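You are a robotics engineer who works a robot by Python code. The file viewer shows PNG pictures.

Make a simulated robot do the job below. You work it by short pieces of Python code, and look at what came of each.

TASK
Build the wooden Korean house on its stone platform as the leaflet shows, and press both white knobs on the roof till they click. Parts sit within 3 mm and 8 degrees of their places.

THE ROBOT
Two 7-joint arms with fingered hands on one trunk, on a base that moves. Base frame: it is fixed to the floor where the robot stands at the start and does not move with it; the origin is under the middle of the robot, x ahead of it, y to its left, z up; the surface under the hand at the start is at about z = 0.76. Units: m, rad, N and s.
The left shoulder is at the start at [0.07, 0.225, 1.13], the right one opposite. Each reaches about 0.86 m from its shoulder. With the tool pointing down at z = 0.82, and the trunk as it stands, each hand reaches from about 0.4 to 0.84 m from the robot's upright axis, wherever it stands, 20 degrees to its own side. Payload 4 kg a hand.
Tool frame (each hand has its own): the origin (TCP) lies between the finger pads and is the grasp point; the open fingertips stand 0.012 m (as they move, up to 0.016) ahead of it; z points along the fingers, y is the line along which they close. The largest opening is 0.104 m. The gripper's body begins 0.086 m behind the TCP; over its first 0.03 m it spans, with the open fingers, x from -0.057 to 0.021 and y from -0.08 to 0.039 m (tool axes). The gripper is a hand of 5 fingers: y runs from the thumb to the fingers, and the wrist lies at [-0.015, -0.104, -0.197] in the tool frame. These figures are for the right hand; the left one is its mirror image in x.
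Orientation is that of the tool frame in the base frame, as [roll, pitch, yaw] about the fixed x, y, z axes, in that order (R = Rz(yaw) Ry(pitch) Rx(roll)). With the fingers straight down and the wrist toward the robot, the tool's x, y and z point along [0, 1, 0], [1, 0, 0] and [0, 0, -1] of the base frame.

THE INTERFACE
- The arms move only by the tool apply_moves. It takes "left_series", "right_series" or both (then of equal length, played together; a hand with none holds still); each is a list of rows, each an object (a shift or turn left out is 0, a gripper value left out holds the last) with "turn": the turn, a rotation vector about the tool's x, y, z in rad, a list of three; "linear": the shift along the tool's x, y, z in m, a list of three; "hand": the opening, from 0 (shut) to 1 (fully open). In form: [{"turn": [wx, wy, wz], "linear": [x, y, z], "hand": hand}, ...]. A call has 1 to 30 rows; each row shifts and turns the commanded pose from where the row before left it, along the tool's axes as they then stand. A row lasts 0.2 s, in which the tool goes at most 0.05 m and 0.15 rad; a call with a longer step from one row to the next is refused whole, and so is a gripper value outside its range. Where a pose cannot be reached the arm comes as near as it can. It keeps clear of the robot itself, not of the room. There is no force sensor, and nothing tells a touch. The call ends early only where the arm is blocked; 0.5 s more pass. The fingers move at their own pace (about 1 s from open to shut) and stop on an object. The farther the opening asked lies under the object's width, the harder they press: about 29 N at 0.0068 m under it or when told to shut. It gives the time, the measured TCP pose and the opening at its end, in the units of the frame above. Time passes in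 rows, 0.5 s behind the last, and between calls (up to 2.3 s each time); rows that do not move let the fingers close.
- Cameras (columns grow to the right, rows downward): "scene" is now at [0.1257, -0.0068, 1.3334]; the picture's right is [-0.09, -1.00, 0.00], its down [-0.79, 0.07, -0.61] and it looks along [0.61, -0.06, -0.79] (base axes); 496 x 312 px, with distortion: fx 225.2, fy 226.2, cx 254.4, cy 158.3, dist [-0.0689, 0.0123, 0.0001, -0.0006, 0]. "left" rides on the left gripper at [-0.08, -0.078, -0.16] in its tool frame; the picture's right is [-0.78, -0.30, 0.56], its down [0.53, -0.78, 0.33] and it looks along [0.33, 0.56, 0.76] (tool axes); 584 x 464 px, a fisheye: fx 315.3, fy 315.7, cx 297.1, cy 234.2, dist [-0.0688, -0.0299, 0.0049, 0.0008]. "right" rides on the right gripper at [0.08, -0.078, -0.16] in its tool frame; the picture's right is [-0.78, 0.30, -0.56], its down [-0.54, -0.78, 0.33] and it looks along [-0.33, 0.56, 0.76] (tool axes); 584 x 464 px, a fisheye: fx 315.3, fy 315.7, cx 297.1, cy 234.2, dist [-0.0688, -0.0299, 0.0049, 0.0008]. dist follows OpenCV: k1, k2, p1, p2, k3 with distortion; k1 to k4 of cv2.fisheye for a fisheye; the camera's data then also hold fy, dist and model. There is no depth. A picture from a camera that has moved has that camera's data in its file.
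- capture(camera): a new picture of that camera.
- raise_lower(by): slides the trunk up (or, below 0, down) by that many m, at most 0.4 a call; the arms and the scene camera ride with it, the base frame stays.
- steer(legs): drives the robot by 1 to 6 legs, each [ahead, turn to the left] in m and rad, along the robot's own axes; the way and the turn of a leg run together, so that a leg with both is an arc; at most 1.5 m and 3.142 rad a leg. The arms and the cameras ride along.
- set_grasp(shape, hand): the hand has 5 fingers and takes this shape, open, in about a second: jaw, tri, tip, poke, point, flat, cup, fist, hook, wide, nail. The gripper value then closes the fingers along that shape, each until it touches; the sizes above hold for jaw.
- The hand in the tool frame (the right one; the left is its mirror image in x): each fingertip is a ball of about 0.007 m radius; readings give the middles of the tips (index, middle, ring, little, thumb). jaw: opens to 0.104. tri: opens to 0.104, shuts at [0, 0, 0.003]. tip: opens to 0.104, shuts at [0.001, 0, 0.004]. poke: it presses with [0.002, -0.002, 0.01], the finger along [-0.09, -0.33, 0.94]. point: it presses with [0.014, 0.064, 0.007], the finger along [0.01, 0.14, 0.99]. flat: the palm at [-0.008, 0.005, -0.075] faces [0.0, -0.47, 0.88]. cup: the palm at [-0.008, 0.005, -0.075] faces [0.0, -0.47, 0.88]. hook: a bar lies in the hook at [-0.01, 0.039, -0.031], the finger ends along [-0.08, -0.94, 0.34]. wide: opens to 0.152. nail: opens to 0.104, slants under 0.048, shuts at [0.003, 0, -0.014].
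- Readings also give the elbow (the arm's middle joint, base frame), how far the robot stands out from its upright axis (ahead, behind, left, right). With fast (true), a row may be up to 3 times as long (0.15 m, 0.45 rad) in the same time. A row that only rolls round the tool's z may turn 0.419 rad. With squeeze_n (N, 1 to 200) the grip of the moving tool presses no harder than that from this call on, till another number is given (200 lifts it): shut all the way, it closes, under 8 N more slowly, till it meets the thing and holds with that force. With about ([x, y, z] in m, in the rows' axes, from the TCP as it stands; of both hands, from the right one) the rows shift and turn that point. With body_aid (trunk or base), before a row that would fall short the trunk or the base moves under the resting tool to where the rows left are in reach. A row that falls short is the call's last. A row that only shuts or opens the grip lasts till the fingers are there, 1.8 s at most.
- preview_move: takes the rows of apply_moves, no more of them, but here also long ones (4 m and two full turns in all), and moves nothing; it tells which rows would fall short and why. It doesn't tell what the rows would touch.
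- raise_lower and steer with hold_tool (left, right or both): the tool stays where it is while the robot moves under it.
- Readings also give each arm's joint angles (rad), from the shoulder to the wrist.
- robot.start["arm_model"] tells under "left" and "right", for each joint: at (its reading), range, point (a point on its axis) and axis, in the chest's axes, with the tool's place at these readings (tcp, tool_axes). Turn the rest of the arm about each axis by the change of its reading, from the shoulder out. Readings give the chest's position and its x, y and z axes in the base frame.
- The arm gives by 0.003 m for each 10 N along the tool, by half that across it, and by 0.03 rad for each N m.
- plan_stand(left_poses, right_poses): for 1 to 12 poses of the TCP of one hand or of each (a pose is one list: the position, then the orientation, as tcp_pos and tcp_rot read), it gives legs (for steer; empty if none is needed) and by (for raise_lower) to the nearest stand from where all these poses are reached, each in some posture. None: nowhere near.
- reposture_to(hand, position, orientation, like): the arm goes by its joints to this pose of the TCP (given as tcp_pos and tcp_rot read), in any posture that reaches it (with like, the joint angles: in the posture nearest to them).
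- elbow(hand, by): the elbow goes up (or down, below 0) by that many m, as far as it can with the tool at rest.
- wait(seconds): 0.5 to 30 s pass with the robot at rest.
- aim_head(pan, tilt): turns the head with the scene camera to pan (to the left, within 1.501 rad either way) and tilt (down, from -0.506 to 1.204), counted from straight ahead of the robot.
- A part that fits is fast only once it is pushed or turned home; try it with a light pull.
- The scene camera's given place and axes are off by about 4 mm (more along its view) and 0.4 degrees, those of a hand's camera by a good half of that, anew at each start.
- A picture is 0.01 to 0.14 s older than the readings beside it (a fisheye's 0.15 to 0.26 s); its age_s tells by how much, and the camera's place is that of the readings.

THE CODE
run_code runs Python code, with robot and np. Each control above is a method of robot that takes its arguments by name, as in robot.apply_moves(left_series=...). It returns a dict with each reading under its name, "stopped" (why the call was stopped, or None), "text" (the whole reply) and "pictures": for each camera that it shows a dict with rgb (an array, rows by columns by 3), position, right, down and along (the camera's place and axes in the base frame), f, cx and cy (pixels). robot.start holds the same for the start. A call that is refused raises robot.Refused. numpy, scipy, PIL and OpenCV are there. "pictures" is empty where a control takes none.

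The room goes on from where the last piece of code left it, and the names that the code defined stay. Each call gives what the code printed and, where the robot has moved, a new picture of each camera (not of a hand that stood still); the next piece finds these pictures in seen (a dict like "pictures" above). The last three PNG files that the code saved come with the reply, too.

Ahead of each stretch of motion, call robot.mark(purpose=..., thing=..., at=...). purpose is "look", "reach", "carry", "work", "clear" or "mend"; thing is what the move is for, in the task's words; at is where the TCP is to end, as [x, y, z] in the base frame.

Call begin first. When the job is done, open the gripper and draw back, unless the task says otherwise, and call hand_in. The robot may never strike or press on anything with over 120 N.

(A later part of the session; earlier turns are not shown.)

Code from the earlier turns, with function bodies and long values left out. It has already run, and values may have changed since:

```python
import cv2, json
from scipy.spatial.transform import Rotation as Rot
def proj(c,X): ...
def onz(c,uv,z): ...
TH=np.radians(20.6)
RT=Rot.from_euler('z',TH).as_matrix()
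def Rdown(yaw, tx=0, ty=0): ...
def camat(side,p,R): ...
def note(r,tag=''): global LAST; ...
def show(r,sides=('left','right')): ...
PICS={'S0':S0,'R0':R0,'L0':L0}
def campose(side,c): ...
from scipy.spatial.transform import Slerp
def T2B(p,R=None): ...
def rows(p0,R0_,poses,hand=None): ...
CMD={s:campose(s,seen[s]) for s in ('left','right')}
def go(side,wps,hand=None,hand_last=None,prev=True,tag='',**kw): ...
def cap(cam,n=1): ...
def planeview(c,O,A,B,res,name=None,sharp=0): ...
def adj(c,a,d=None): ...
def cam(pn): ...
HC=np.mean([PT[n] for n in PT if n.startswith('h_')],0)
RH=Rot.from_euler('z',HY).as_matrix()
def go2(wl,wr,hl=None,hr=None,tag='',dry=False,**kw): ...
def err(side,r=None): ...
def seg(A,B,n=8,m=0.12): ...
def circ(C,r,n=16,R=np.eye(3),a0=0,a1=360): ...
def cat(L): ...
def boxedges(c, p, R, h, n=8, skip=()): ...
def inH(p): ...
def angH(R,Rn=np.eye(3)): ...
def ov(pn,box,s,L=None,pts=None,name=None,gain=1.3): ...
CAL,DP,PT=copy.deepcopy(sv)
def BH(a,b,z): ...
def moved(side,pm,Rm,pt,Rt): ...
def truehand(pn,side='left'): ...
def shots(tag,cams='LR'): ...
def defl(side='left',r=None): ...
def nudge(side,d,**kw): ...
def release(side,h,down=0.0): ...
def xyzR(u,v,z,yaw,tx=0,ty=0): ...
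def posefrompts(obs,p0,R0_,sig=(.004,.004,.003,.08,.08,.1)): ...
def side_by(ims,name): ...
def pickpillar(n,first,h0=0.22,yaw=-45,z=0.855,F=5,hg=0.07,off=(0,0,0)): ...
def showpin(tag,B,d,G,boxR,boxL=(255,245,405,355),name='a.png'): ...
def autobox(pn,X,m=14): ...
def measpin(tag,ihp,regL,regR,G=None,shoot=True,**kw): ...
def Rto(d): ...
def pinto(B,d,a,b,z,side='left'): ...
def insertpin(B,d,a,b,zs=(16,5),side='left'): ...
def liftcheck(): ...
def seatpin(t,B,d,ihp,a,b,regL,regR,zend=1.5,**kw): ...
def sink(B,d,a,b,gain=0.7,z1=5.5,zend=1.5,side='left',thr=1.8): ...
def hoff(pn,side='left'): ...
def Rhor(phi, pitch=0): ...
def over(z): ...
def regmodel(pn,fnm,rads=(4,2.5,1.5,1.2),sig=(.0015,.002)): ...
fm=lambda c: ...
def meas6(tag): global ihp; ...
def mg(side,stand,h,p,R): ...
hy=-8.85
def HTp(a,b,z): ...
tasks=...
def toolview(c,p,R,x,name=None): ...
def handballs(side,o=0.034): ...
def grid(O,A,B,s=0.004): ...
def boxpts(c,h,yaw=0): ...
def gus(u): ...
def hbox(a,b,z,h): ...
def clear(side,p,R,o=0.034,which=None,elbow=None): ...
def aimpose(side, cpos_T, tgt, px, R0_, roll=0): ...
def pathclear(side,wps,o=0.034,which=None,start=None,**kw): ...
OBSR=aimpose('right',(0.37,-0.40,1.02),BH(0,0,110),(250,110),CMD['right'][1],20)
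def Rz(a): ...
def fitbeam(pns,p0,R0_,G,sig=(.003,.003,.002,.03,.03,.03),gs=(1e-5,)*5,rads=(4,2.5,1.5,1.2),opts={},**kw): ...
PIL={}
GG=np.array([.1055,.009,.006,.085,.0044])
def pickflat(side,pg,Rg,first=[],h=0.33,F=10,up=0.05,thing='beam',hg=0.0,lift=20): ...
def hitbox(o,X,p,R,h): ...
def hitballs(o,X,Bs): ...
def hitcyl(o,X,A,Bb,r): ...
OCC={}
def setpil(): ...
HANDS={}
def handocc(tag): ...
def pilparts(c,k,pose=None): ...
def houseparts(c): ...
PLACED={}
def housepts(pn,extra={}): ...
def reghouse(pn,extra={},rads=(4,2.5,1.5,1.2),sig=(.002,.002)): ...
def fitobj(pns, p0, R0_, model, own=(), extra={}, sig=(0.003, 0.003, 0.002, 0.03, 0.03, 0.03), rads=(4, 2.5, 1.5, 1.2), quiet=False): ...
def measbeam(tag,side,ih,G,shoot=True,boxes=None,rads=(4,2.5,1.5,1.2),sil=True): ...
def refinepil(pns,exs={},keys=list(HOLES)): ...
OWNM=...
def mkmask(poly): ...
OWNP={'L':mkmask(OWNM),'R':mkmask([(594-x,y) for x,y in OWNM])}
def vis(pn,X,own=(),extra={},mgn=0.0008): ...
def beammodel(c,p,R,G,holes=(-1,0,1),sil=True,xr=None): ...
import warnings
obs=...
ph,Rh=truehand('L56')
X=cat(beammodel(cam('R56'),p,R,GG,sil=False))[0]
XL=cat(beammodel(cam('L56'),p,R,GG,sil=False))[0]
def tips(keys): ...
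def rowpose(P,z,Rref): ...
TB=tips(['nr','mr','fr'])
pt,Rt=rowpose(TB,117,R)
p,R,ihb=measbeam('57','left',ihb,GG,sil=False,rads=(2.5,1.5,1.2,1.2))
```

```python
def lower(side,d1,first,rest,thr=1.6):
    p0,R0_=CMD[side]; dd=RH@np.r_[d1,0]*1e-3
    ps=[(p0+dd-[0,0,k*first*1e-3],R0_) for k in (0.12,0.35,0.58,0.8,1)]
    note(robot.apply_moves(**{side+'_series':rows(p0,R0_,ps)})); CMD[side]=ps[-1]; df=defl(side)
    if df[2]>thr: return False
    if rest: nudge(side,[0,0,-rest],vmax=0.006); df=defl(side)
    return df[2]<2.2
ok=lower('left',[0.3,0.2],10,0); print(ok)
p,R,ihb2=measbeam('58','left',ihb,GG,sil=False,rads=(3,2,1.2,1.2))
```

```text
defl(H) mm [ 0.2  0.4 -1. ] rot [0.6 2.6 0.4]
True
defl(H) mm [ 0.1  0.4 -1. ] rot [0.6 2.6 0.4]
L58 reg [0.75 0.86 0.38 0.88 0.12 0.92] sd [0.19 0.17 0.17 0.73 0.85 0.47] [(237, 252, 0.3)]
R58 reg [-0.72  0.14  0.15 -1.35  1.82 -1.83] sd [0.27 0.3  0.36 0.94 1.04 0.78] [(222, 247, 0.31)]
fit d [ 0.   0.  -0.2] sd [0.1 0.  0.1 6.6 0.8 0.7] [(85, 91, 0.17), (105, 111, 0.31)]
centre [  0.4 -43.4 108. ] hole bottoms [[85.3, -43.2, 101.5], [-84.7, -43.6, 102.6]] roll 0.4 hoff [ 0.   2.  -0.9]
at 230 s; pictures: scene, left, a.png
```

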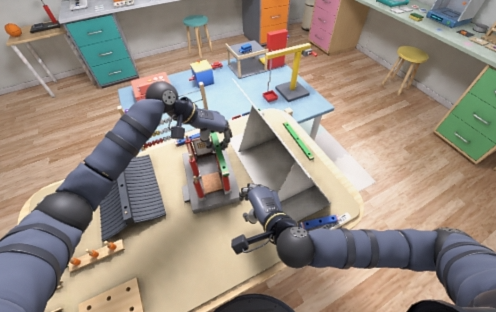

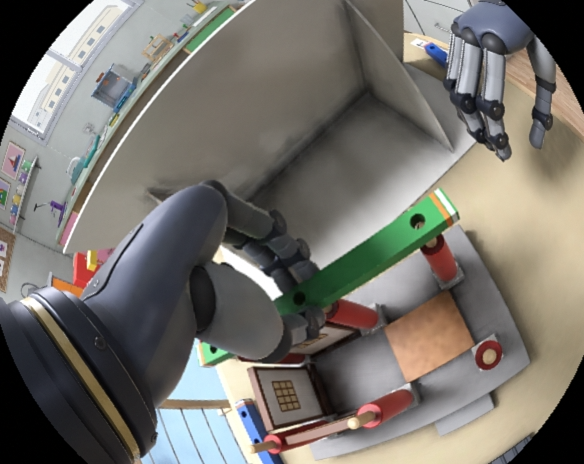

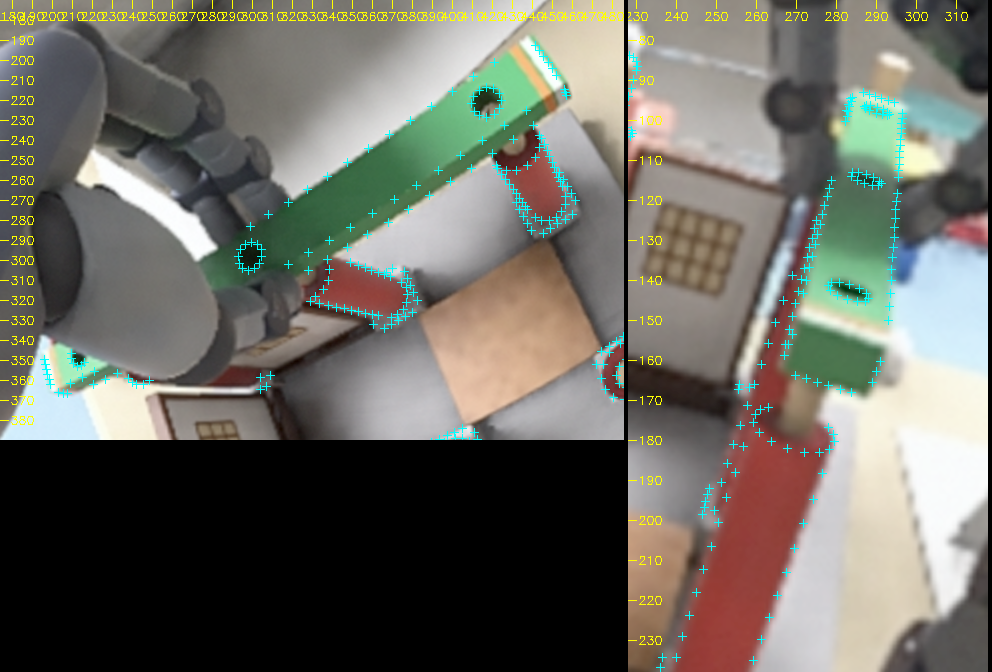

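```python
nudge('left',[0,0.6,-22.3],vmax=0.006); df=defl('left')
p,R,ihb2=measbeam('59','left',ihb,GG,sil=False,rads=(3,2,1.2,1.2))
```

```text
defl(H) mm [ 1.1  1.1 -0.8] rot [-1.4  2.6 -0.6]
defl(H) mm [ 0.8  1.3 -0.9] rot [-1.4  2.6 -0.6]
L59 reg [ 0.11  1.21  0.65 -1.1   1.67  1.13] sd [0.14 0.13 0.14 0.62 0.72 0.42] [(249, 260, 0.29)]
R59 reg [-0.47  0.36 -0.46 -1.27  0.81 -1.92] sd [0.25 0.27 0.36 0.82 1.04 0.7 ] [(239, 264, 0.3)]
fit d [ 0.   0.  -0.1] sd [0.1 0.1 0.1 6.7 1.1 0.7] [(62, 70, 0.17), (86, 89, 0.29)]
centre [  0.6 -42.9  85.9] hole bottoms [[85.6, -42.6, 80.2], [-84.4, -43.3, 79.6]] roll 0.9 hoff [ 0.3  1.9 -0.8]
at 232 s; pictures: scene, left, a.png
```

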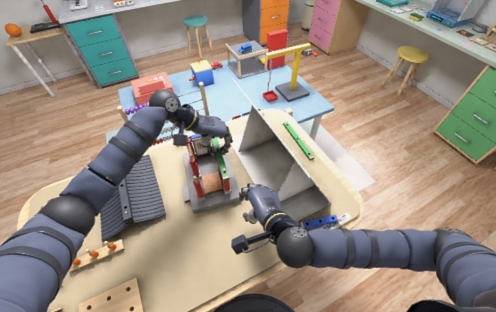

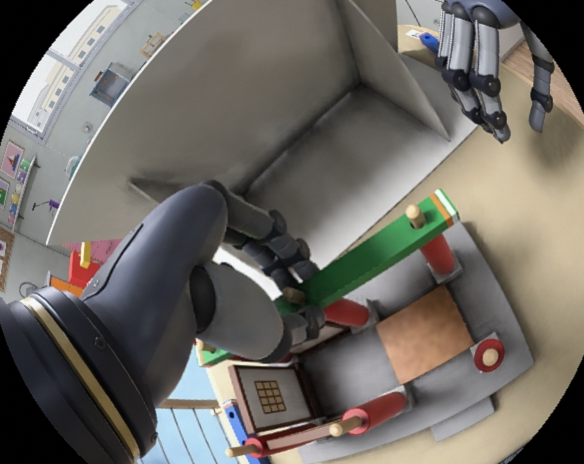

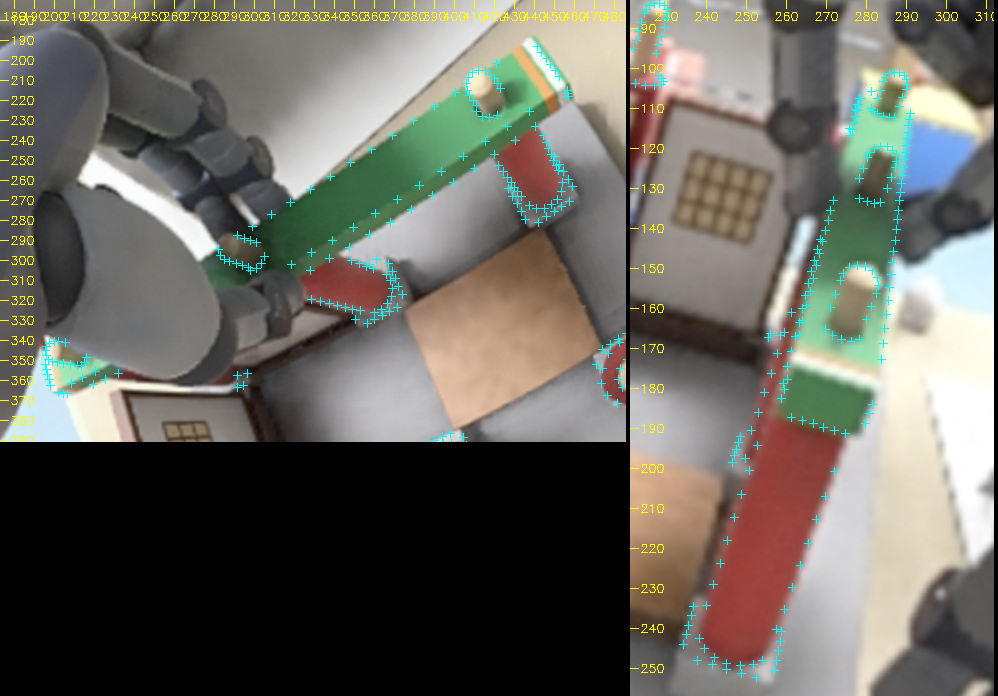

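```python
PLACED['gb']=(BH(0.3,-42.7,86),RH@Rz(0.1),GG); OCC['gb']=('box',)+PLACED['gb'][:2]+(GG[:3],)
def mirrorpose(p,R,b0=0):
    M=RH@np.diag([1,-1,1])@RH.T; c=BH(0,b0,0); return c+M@(p-c),M@R@np.diag([-1,1,1])
OBSL=mirrorpose(*OBSR); print(RT.T@OBSL[0],RT.T@camat('left',*OBSL)['position'])
tasks['obsR']=('right',RT.T@OBSR[0],RT.T@OBSR[1]); tasks['obsL']=('left',RT.T@OBSL[0],RT.T@OBSL[1])
ks=['g3','frontR','obsL','b3','bnearR','obsR','b2','bfar','b1+','bmid','post','postn','postf','g1+','ridge','roof','roofp']
print('%-22s'%'',' '.join('%6s'%k[:6] for k in ks))
for v in (-0.42,-0.47):
  for hd in (20,8,-5,-20,-32):
    for h in (1.30,1.22):
        stand=(0.114,v,hd); print('%-22s'%(str(stand[1:])+str(h)),' '.join('%6.2f'%mg(tasks[k][0],stand,h,*tasks[k][1:]) for k in ks))
```

```text
[ 0.50901909 -0.32934582  0.87858037] [ 0.37317407 -0.35473827  1.01947296]
                           g3 frontR   obsL     b3 bnearR   obsR     b2   bfar    b1+   bmid   post  postn  postf    g1+  ridge   roof  roofp
(-0.42, 20)1.3           0.17   1.03   0.53   0.31   0.42   0.28  -1.00  -0.11  -1.00   0.25   0.59   0.51  -1.00  -1.00  -1.00  -1.00  -1.00
(-0.42, 20)1.22          0.57   0.90   0.32   0.03   0.31   0.03  -1.00  -0.00  -1.00   0.27   0.84   0.53  -1.00  -1.00   0.00  -1.00   0.02
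(-0.42, 8)1.3           -1.00   0.86   0.42   0.31   0.53   0.35  -1.00   0.33  -1.00   0.53   0.82   0.79   0.25  -1.00   0.44  -1.00   0.46
(-0.42, 8)1.22           0.37   0.92   0.19   0.04   0.49   0.12  -1.00   0.38   0.38   0.56   1.04   0.77   0.38   0.45   0.48  -1.00   0.49
(-0.42, -5)1.3          -1.00   0.48   0.31   0.36   0.56   0.45  -1.00   0.70   0.43   0.84   0.96   0.64   0.71   0.47   0.84  -1.00   0.86
(-0.42, -5)1.22         -1.00   0.55   0.07   0.09   0.55   0.23  -1.00   0.74   0.68   0.77   0.98   0.55   0.80   0.68   0.88   0.29   0.84
(-0.42, -20)1.3         -1.00  -1.00   0.23   0.45   0.29   0.56  -1.00   0.91   0.72   0.63   0.74   0.43   1.05   0.72   0.98   0.37   0.96
(-0.42, -20)1.22        -1.00   0.04  -0.03   0.20   0.29   0.36   0.02   0.85   0.73   0.52   0.65   0.33   1.02   0.71   0.92   0.65   0.89
(-0.42, -32)1.3         -1.00  -1.00   0.20   0.55   0.07   0.58   0.14   0.76   0.79   0.46   0.65   0.29   0.92   0.81   0.81   0.54   0.77
(-0.42, -32)1.22        -1.00  -1.00  -0.07   0.31   0.06   0.46   0.53   0.66   0.74   0.35   0.52   0.18   0.83   0.66   0.74   0.77   0.73
(-0.47, 20)1.3           0.43   1.06   0.51   0.29   0.48   0.36  -1.00   0.09  -1.00   0.38   0.36   0.63  -1.00  -1.00  -0.07  -1.00   0.09
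(-0.47, 20)1.22          0.74   0.97   0.30   0.02   0.43   0.13  -1.00   0.16  -1.00   0.41   0.66   0.65  -1.00  -1.00   0.17  -1.00   0.18
(-0.47, 8)1.3            0.16   0.73   0.39   0.32   0.54   0.44  -1.00   0.47  -1.00   0.67   0.63   0.80   0.37  -1.00   0.56  -1.00   0.58
(-0.47, 8)1.22           0.56   0.79   0.17   0.04   0.56   0.22  -1.00   0.51   0.26   0.70   0.88   0.72   0.51   0.30   0.60  -1.00   0.61
(-0.47, -5)1.3          -1.00   0.34   0.30   0.37   0.44   0.54  -1.00   0.83   0.30   0.79   0.78   0.60   0.78   0.31   0.90  -1.00   0.86
(-0.47, -5)1.22          0.16   0.41   0.06   0.11   0.43   0.33  -1.00   0.87   0.64   0.68   0.98   0.51   0.88   0.65   0.83   0.07   0.80
(-0.47, -20)1.3         -1.00  -1.00   0.23   0.46   0.15   0.57  -1.00   0.88   0.61   0.56   0.74   0.40   1.07   0.59   0.96   0.15   0.92
(-0.47, -20)1.22        -1.00  -1.00  -0.02   0.22   0.15   0.46   0.23   0.78   0.79   0.45   0.62   0.30   0.98   0.82   0.87   0.51   0.83
(-0.47, -32)1.3         -1.00  -1.00   0.22   0.56  -0.08   0.45   0.27   0.71   0.71   0.41   0.61   0.28   0.89   0.67   0.80   0.35   0.76
(-0.47, -32)1.22        -1.00  -1.00  -0.04   0.32  -0.08   0.41   0.61   0.60   0.79   0.29   0.52   0.17   0.80   0.76   0.73   0.64   0.72
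at 232 s; pictures: none, as the robot has not moved
```

```python
robot.mark(purpose='clear',thing='green beam',at=list(map(float,CMD['left'][0]+[0,0,0.2])))
release('left',0.3)
r=note(robot.raise_lower(by=0.2)); show(r)
print([np.round(r[s+'_elbow'],3) for s in ('left','right')])
PICS['L60']=cap('left'); PICS['R60']=cap('right')
side_by([ov('L60',(330,150,530,400),3),ov('R60',(100,150,350,400),3)],'a.png')
```

```text
left [0.8037, -0.199, 1.0992] T [ 0.6823 -0.4691  1.0992] [3.131, -0.004, 0.197] 0.0322 q [0.871, 0.372, -0.815, 1.316, 1.258, -1.272, -0.764] elb [ 0.532 -0.117  1.249]
right [0.6194, -0.2642, 1.0779] T [ 0.4868 -0.4652  1.0779] [2.772, -0.331, 1.716] 0.0316 q [0.504, 0.637, -1.408, 2.231, -0.37, -1.218, 1.632] elb [ 0.156 -0.757  1.198]
t 236.0 [0.2128, -0.2423, -0.026] [0.2151, -0.2459, 1.441]
[array([0.54 , 0.078, 1.249]), array([ 0.412, -0.654,  1.198])]
at 236 s; pictures: scene, right, left, a.png
```

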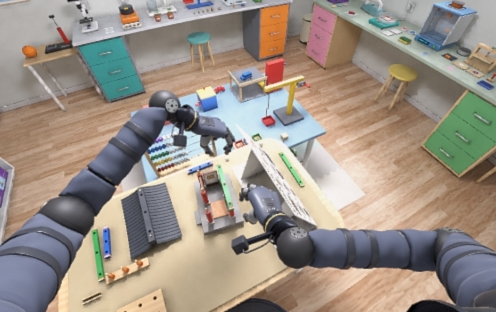

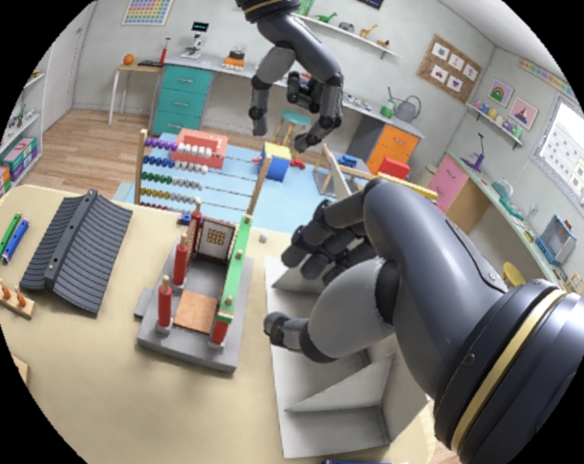

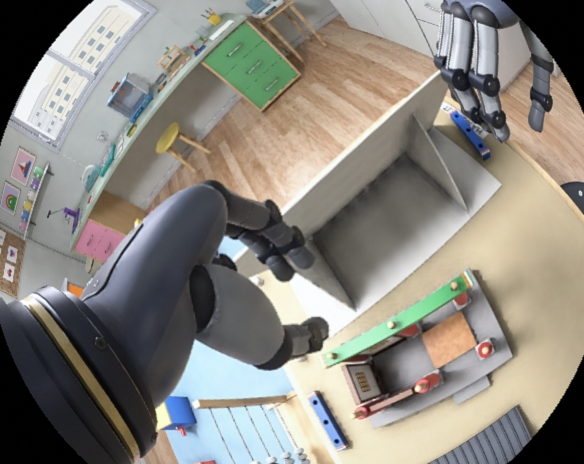

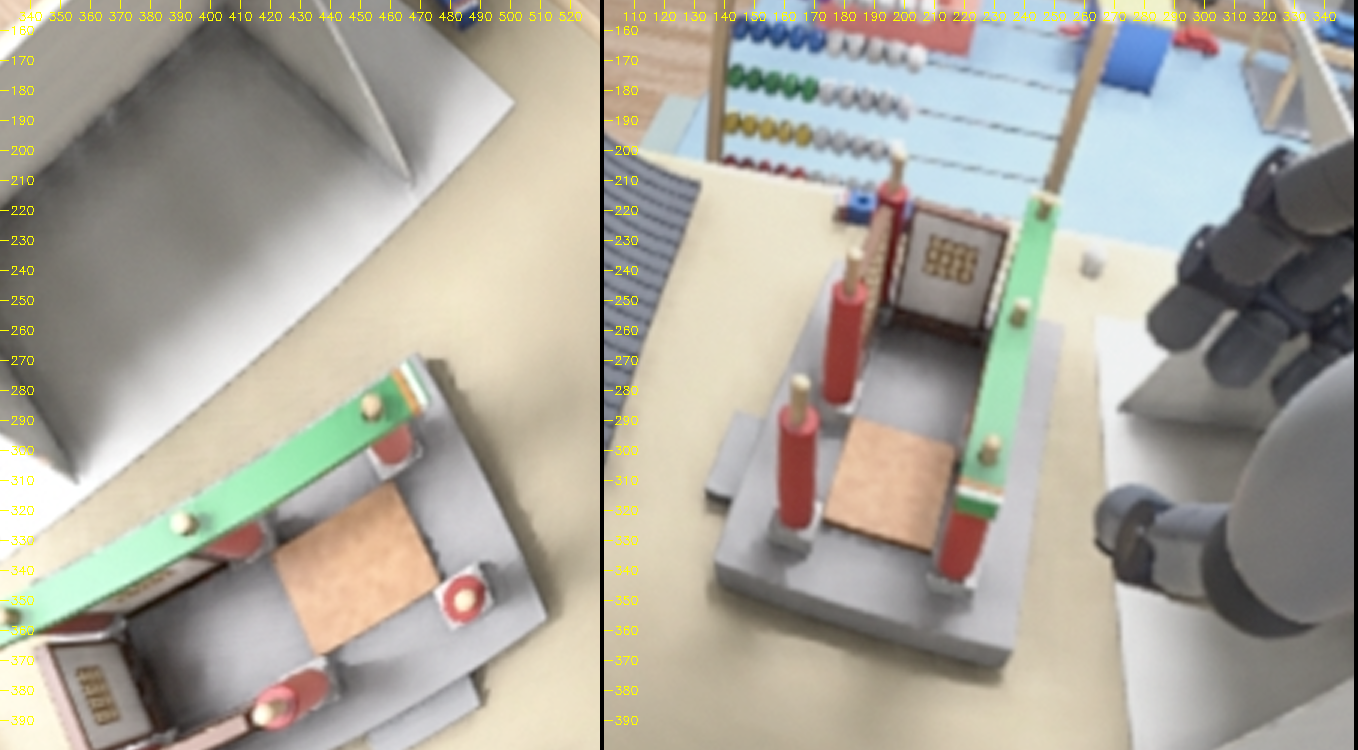

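```python
robot.mark(purpose='reach',thing='green beam',at=list(map(float,T2B([0.698,-0.799,0.78]))))
def basepose(r):
    x,y,h=r['robot x, y, heading']; return np.r_[(RT.T@np.array([x,y,0]))[:2],np.degrees(h)-TH]
print(TH,basepose(LAST))
def recmd():
    for s in ('left','right'):
        c=cap(s); CMD[s]=campose(s,c)
    print('base',np.round(basepose(LAST),3),[np.round(RT.T@CMD[s][0],4) for s in CMD])
hb=np.degrees(LAST['robot x, y, heading'][2])-20.6
r=note(robot.steer(legs=[[0,float(np.radians(-90-hb))],[0.145,0],[0,float(np.radians(108))]])); show(r)
print(np.round(RT.T@np.r_[r['robot x, y, heading'][:2],0],3),np.degrees(r['robot x, y, heading'][2])-20.6)
```

```text
0.3595378259108319 [ 0.11394224 -0.30167913 -1.84922809]
left [0.6716, 0.048, 1.0997] T [ 0.6455 -0.1914  1.0997] [3.131, -0.008, 0.934] 0.0322 q [0.873, 0.372, -0.813, 1.316, 1.258, -1.274, -0.763] elb [ 0.298 -0.031  1.248]
right [0.5794, -0.1238, 1.0782] T [ 0.4988 -0.3197  1.0782] [2.774, -0.331, 2.459] 0.0316 q [0.504, 0.639, -1.405, 2.231, -0.367, -1.215, 1.627] elb [ 0.45  -0.762  1.2  ]
t 245.0 [0.2704, -0.3777, 0.717] [0.2678, -0.3814, 1.4413]
[ 0.12  -0.449  0.   ] 20.48107391088002
at 245 s; pictures: scene, right, left
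```

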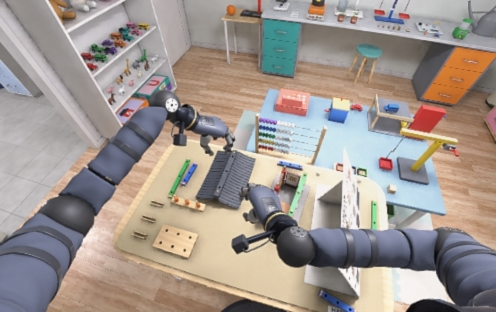

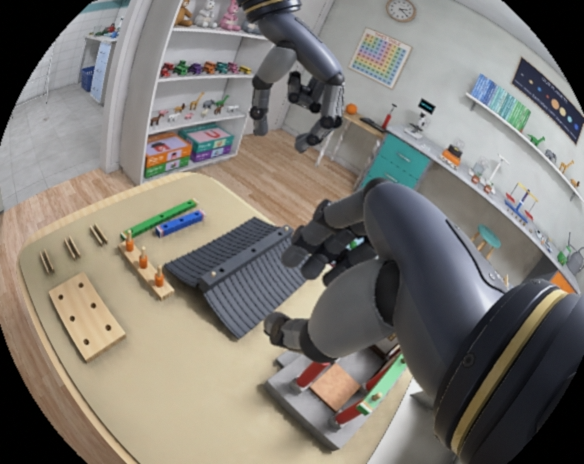

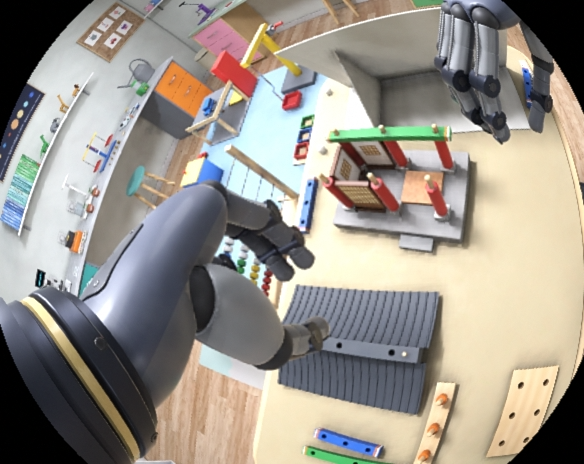

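```python
def ride(r0,r1):
    a=np.array(r0['robot x, y, heading']);b=np.array(r1['robot x, y, heading']); D=Rz(np.degrees(b[2]-a[2])); dz=r1['chest position'][2]-r0['chest position'][2]
    return {s:(np.r_[b[:2],dz]+D@(CMD[s][0]-np.r_[a[:2],0]),D@CMD[s][1]) for s in CMD}
r0=HANDS['59']; CMD.update(ride(r0,LAST)); err('left'); err('right')
st=(0.120,-0.449,20.5)
r=note(robot.set_grasp(shape='tri',hand='right'))
dz=0.17; up=np.array([0,0,dz])
wr=[xyzR(0.53,-0.50,1.115,25,8),xyzR(0.60,-0.72,1.115,65),xyzR(0.65,-0.815,1.08,87)]
wl=[(T2B([0.57,-0.25,1.09]),Slerp([0,1],Rot.from_matrix([CMD['left'][1],OBSL[1]]))(0.5).as_matrix()),(OBSL[0]+up,OBSL[1])]
print(pathclear('right',wr,0.1,['leaflet']),clear('left',RT.T@OBSL[0],RT.T@OBSL[1]))
r=go2(wl,wr,hr=0.33)
if r:
    show(r)
    for s in ('left','right'): print(s,clear(s,RT.T@(CMD[s][0]-up),RT.T@CMD[s][1],elbow=RT.T@(np.array(r[s+'_elbow'])-up)))
```

```text
left read-cmd mm [-6.7 -1.1 -2.5] fk-cmd [-5.6  0.2 -0.4] rot mrad [-1.6 -0.3 -4.6] open 0.0322
right read-cmd mm [-6.2 -5.4 -1.2] fk-cmd [-6.2 -4.7 -1.7] rot mrad [-3.7  3.3 -0.9] open 0.0316
{} {'greens': (60, (-8, 29, -8))}
PREVIEW 15 right hand would fall short: row 4, 5, 6 (row 4: joint 4 at its end (1 is at the shoulder); short by 0.008 m and 0.017 rad; another posture of the arm reaches the last pose; with body_aid the robot looks for a place from which the rows are in reach)
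left fingertips at the last pose, as now bent (base frame): [[0.61, -0.133, 1.054], [0.607, -0.117, 1.049], [0.551, -0.101, 1.085], [0.545, -0.09, 1.088], [0.567, -0.142, 1.037]]
right fingertips at the last pose, as now bent (base frame): [[0.865, -0.49, 1.077], [0.881, -0.483, 1.076], [0.916, -0.54, 1.133], [0.928, -0.539, 1.137], [0.908, -0.598, 1.078]]
at 246 s; pictures: scene, right
```

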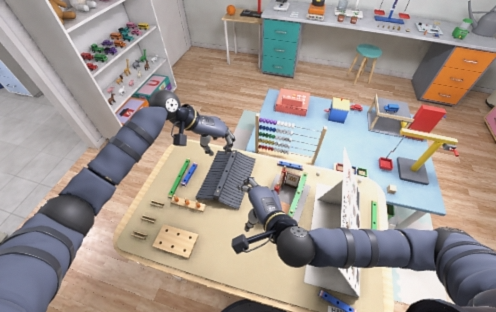

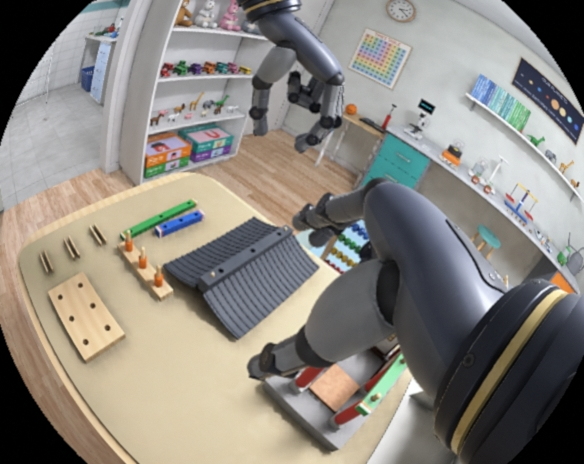

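```python
def resync(off={'left':(0,0,0),'right':(0,0,0)}):
    # commanded pose taken from the hand camera's place, minus the usual sag
    for s in ('left','right'):
        p,R=campose(s,cap(s)); print(s,'shift',np.round(RT.T@(p-RT@np.array(off[s])*1e-3-CMD[s][0])*1e3,1),np.round(Rot.from_matrix(R@CMD[s][1].T).as_rotvec()*1e3,1))
        CMD[s]=(p-RT@np.array(off[s])*1e-3,CMD[s][1])
resync({'left':(0,1.5,-1),'right':(-1,-2,-1)})
wr=[xyzR(0.59,-0.45,1.105,22,10),xyzR(0.65,-0.66,1.11,55,3),xyzR(0.655,-0.815,1.08,87)]
print(pathclear('right',wr,0.1,['leaflet']))
r=go2(wl,wr,hr=0.33)
if r:
    show(r)
    for s in ('left','right'): print(s,clear(s,RT.T@(CMD[s][0]-up),RT.T@CMD[s][1],elbow=RT.T@(np.array(r[s+'_elbow'])-up)))
```

```text
left shift [-6.9 -3.7 -1. ] [-2.3  1.4 -5.3]
right shift [-4.1 -2.   0.1] [-5.1 -1.  -2.9]
{}
left [0.5933, -0.1281, 1.0489] T [ 0.5103 -0.3287  1.0489] [2.771, 0.334, 1.83] 0.0322 q [-0.122, 0.25, -0.6, 2.087, 0.122, -0.792, 0.405] elb [ 0.06  -0.158  1.119]
right [0.8982, -0.5372, 1.078] T [ 0.6518 -0.8189  1.078 ] [3.141, 0.0, -2.839] 0.0352 q [0.81, 1.571, -1.349, 1.386, 2.433, -1.038, -1.766] elb [ 0.391 -0.938  1.431]
t 250.4 [0.2705, -0.3777, 0.716] [0.2682, -0.3817, 1.4404]
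left {'greens': (60, (-8, 29, -8))}
right {}
at 250 s; pictures: scene, right, left
```

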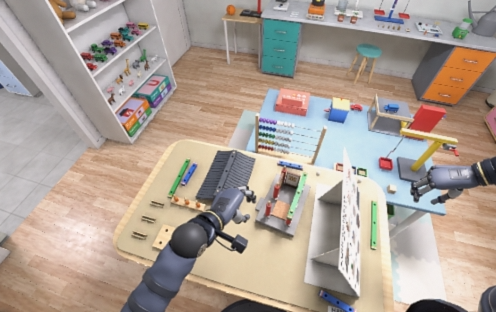

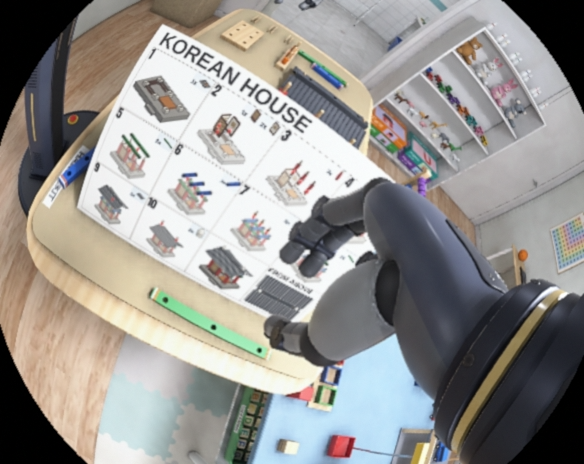

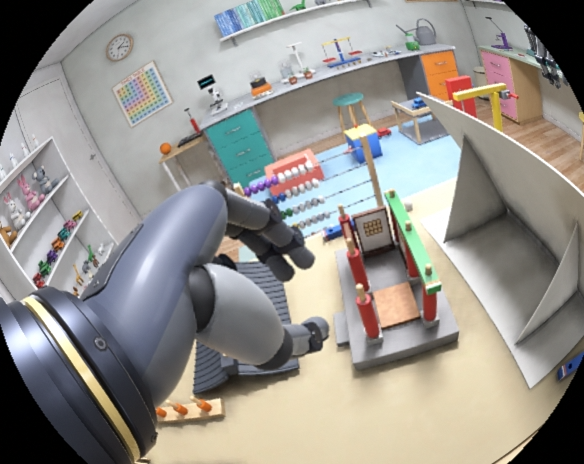

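```python
for k,s in (('L','left'),('R','right'),('S','scene')): PICS[k+'61']=cap(s,3)
HANDS['61']=LAST
X=reghouse('L61',rads=(6,4,2.5,1.5,1.2),sig=(.006,.006))
print('shift in T',np.round(RT.T@DP['L61'][:3]*1e3,1), 'apparent house offset',np.round(RT.T@(onz(adj(PICS['L61'],CAL['L']),proj(cam('L61'),HC),HC[2])-HC)*1e3,1))
pg3,Rg3,g=fitbeam(['R61'],T2B([0.698,-0.799,0.7743]),RT@Rz(-2.85),GG,sig=(.008,.008,.0003,.002,.002,.03),rads=(6,4,2.5,1.5,1.2)); print(RT.T@pg3,angH(Rg3)[2]+hy)
side_by([ov('L61',(320,170,480,380),4,pts=X),ov('R61',(130,260,290,380),5,pts=cat(beammodel(cam('R61'),pg3,Rg3,GG))[0])],'a.png')
planeview(cam('R61'),T2B([0.41,-0.592,1.04]),RT@np.array([0.44,0,0]),RT@np.array([0,-0.165,-0.275]),0.0003,'b.png',sharp=1.0);
```

```text
L61 reg [-0.1   0.69  1.56 -0.91  3.11 -0.79] sd [0.47 0.48 0.51 1.15 1.37 0.73] [(327, 358, 0.29)]
shift in T [0.1 0.7 1.6] apparent house offset [ 0.7 -0.4  0. ]
fit [ 3.100e+00 -1.000e-01  2.000e-01 -5.000e-01 -7.000e-01 -7.300e+00
  1.062e+02  9.000e+00  6.000e+00  8.500e+01  4.400e+00] sd [0.1 0.1 0.3 2.  1.9 1.5] [(104, 106, 0.22)]
[ 0.70085476 -0.80022096  0.7744894 ] -3.2699999999999996
at 250 s; pictures: a.png, b.png
```

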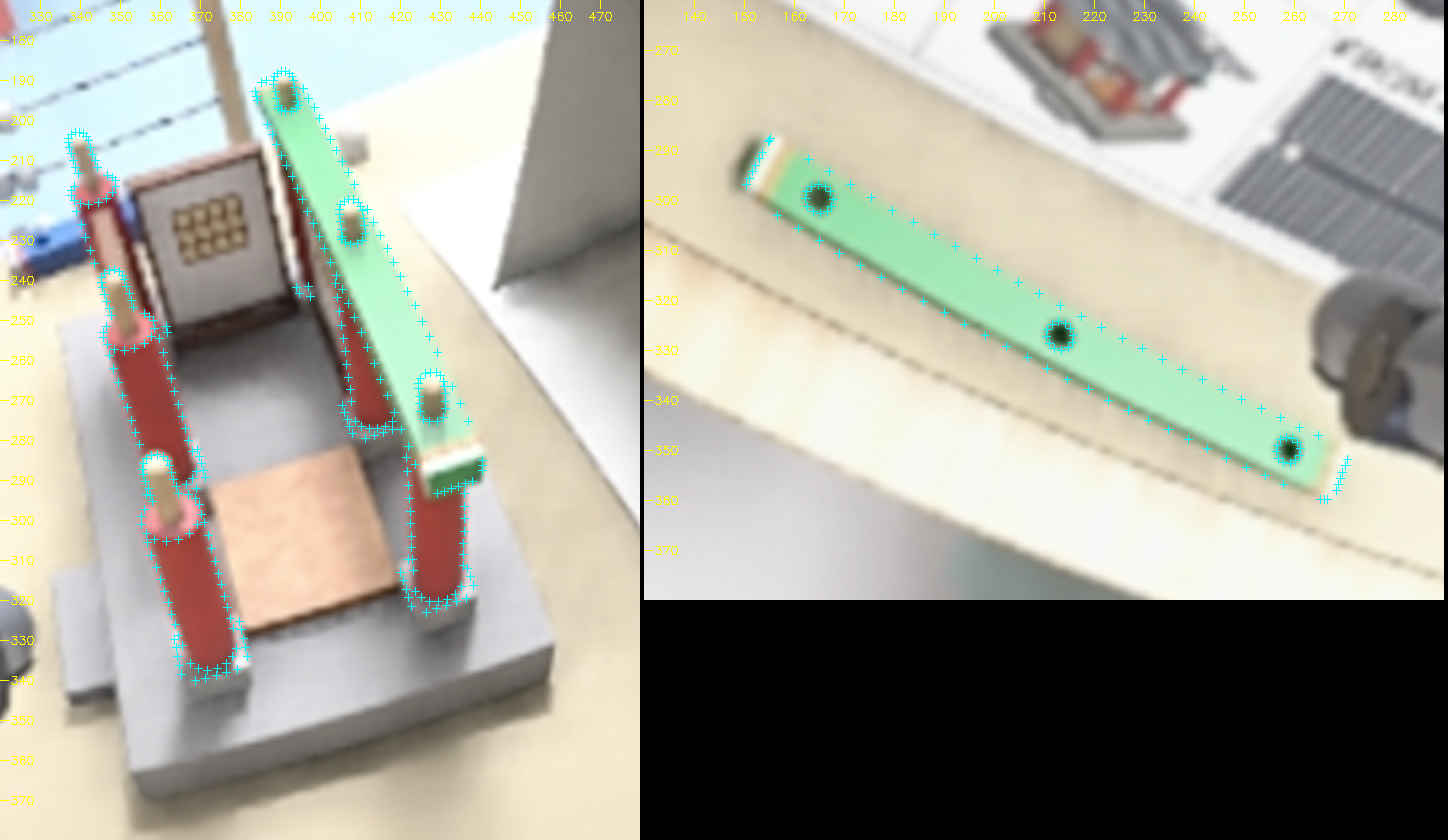

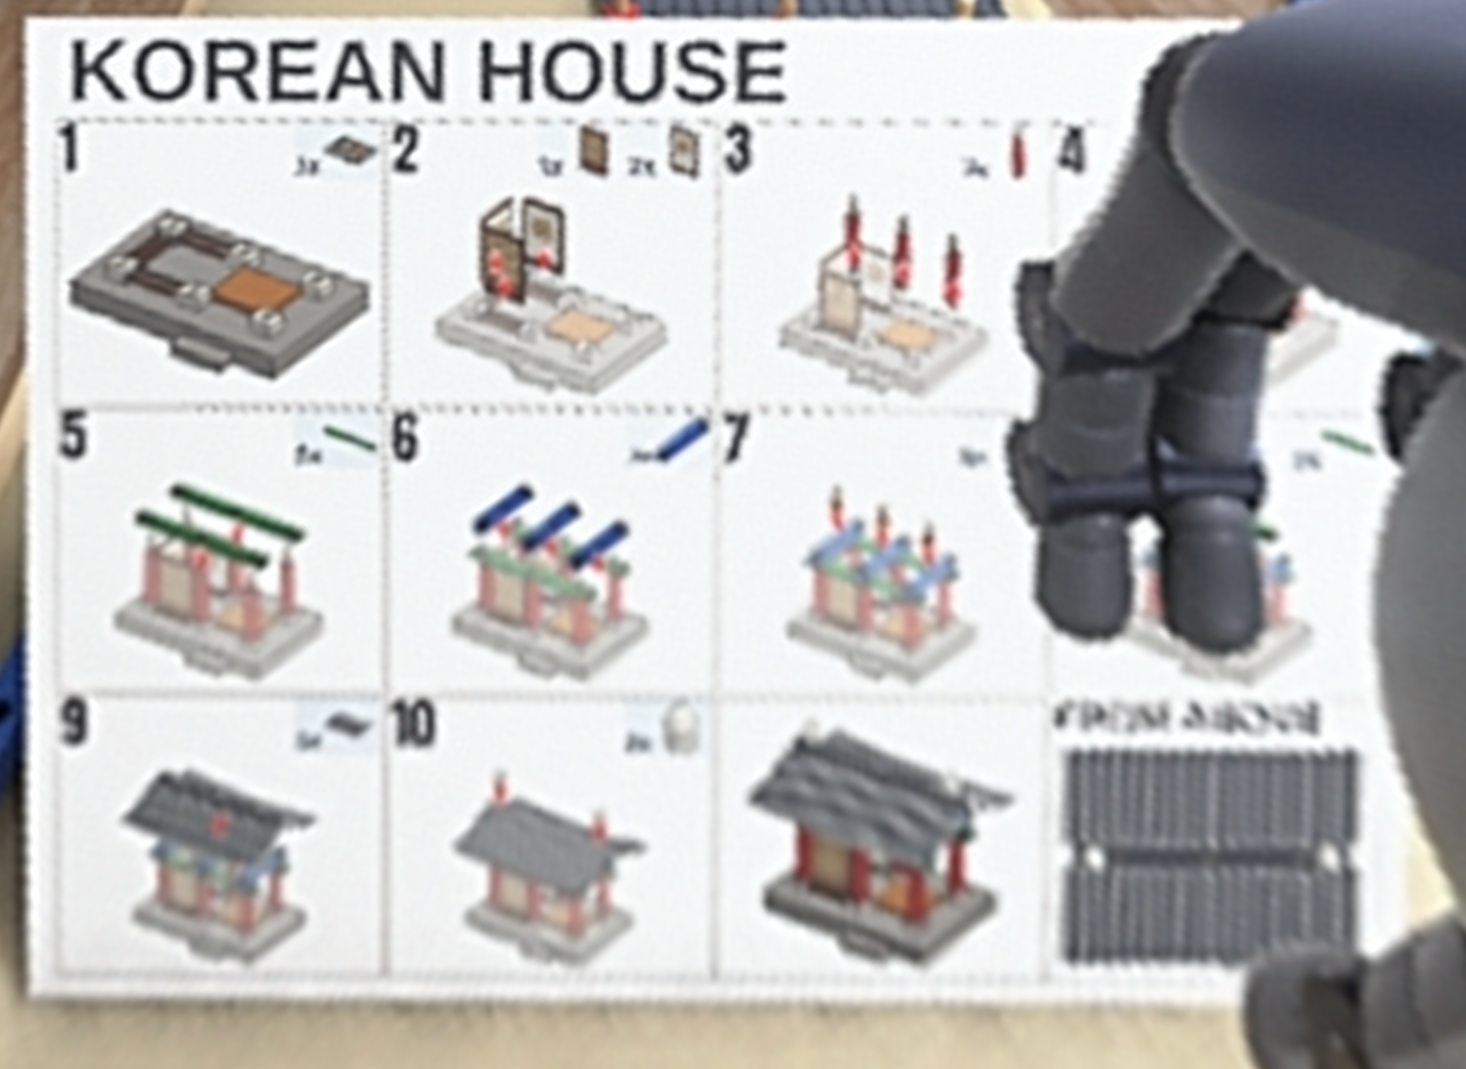

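```python
r0=LAST; r=note(robot.raise_lower(by=-0.17))
for s in CMD: CMD[s]=(CMD[s][0]-up,CMD[s][1])
shots('62'); HANDS['62']=LAST; err('left'); err('right')
PICS['R62']['mask']=cv2.dilate(OWNP['R'],np.ones((25,25),np.uint8))
pg3,Rg3,g=fitbeam(['R62'],pg3,Rg3,GG,sig=(.004,.004,.0003,.002,.002,.03)); print(RT.T@pg3,angH(Rg3)[2]+hy)
ph,Rh=campose('right',PICS['R62']); print('hand-cmd',RT.T@(ph-CMD['right'][0]))
ov('R62',(100,150,400,380),4,pts=cat(beammodel(cam('R62'),pg3,Rg3,GG))[0],name='a.png');
```

```text
left read-cmd mm [-0.3  0.5  1.4] fk-cmd [0.  1.  1.7] rot mrad [-1.3  2.  -3.8] open 0.0322
right read-cmd mm [-3.5 -3.2 -1.4] fk-cmd [-3.9 -2.8 -1.4] rot mrad [ 0.6 -0.  -4.6] open 0.0352
fit [-1.200e+00  3.000e-01 -1.000e-01  2.000e-01 -7.000e-01  1.500e+00
  1.062e+02  9.000e+00  6.000e+00  8.500e+01  4.400e+00] sd [0.1 0.2 0.3 2.  2.  3.3] [(44, 106, 0.18)]
[ 0.69977924 -0.79954052  0.77437758] -3.1799999999999997
hand-cmd [-0.00323296 -0.00267525 -0.0024984 ]
at 254 s; pictures: scene, right, left, a.png
```

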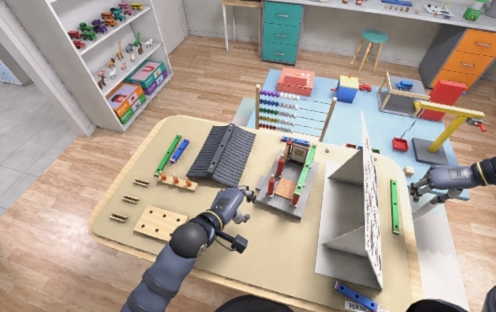

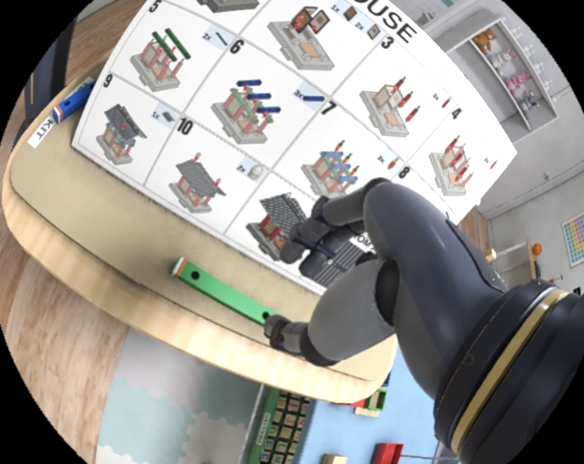

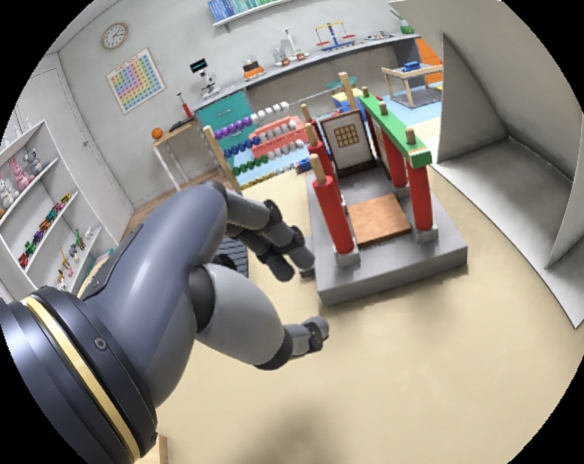

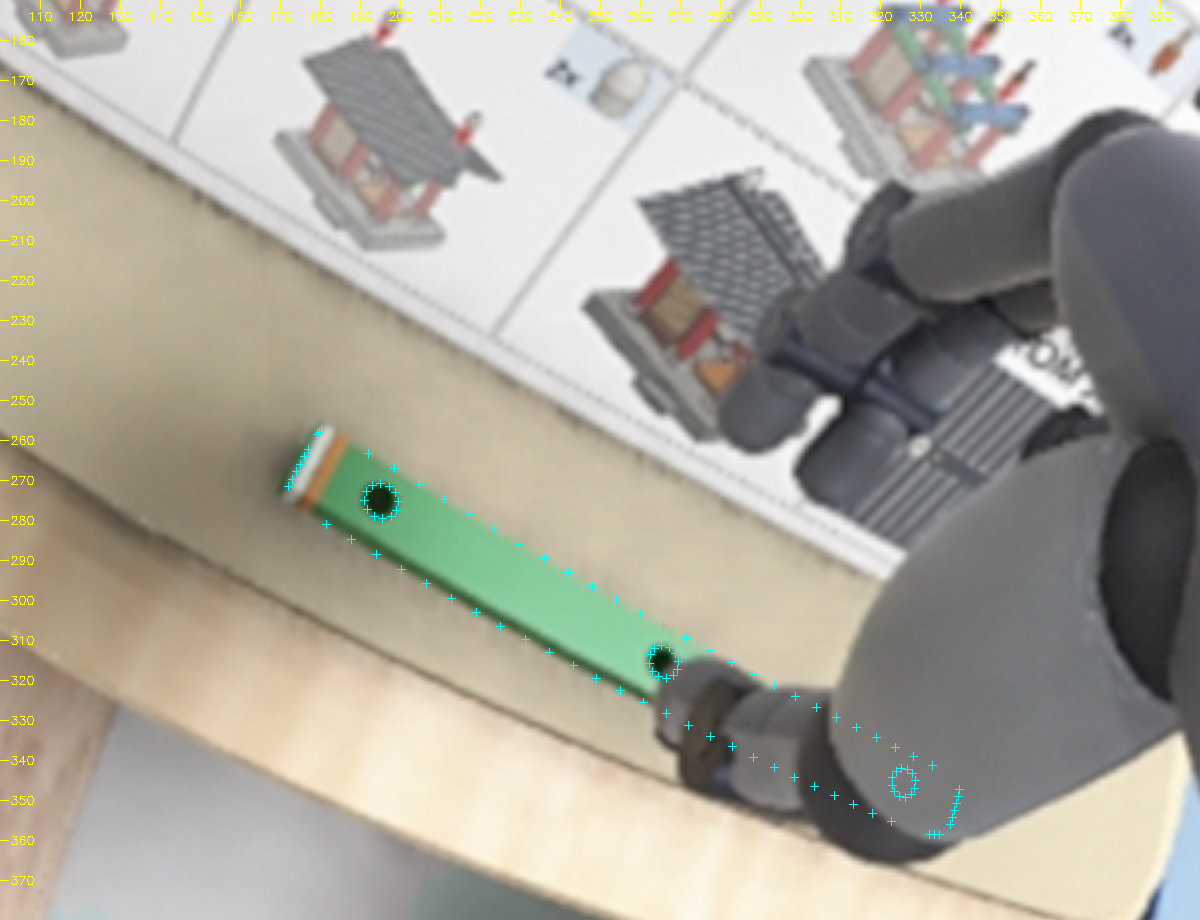

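```python
CMD['right']=(CMD['right'][0]+RT@np.array([-2.5,-2,-0.7])*1e-3,CMD['right'][1])
pg=T2B([0.6992,-0.7995,0.7803]); Rg=RT@Rdown(86.8)
print(pathclear('right',[(pg+[0,0,0.05],Rg),(pg,Rg)],0.034,['leaflet']))
r=pickflat('right',pg,Rg,thing='green beam')
if r:
    robot.mark(purpose='carry',thing='green beam',at=list(map(float,BH(0,42.5,90))))
    nudge('right',[0,0,24],vmax=0.012); shots('63'); HANDS['63']=LAST; print(LAST['right_opening'],LAST['right_fingertips']); show(LAST,('right',))
    ph,Rh=campose('right',PICS['R63'])
    p,R,X=fitobj(['R63'],pg3+[0,0,0.024],Rg3,lambda c,p,R:beammodel(c,p,R,GG,sil=False),rads=(5,3,1.5,1.2))
    ihb=(Rh.T@(p-ph),Rh.T@R); print(ihb[0],np.degrees(Rot.from_matrix(ihb[1]@np.diag([-1,1,-1])).as_rotvec()))
    ov('R63',(110,160,420,390),4,pts=X['R63'],name='a.png')
```

```text
{'leaflet': (15, (8, 24, 4), 0.94)}
defl(H) mm [-0.9 -1.2  0.2] rot [-1.6 -0.2 -1.1]
open 0.0193 [[0.0087, 0.016, 0.0035], [-0.009, 0.0131, 0.0037], [-0.0251, -0.0068, -0.0544], [-0.0359, -0.008, -0.0623], [0.0001, -0.0231, 0.0033]]
defl(H) mm [-0.7  0.3  1.1] rot [ 0.6  0.1 -3.1]
0.0094 [[0.009, 0.0075, 0.0037], [-0.0087, 0.0067, 0.0035], [-0.0238, -0.0065, -0.0637], [-0.0364, -0.0065, -0.0696], [0.0004, -0.0203, 0.0038]]
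right [0.936, -0.505, 0.803] T [ 0.6985 -0.802   0.803 ] [-3.137, -0.001, -2.84] 0.0094 q [0.771, 1.227, -1.401, 0.963, 2.477, -1.035, -1.925] elb [ 0.453 -0.89   1.182]
t 258.1 [0.2705, -0.3777, 0.716] [0.2681, -0.3822, 1.2715]
fit d [-1.4 -0.7  0.2] sd [ 0.1  0.2  0.3 21.9  3.5  2.7] [(23, 76, 0.22)]
[-0.00085603  0.0011337   0.00461205] [ 6.65023366 -1.51599805 -0.2817637 ]
at 258 s; pictures: scene, right, a.png
```

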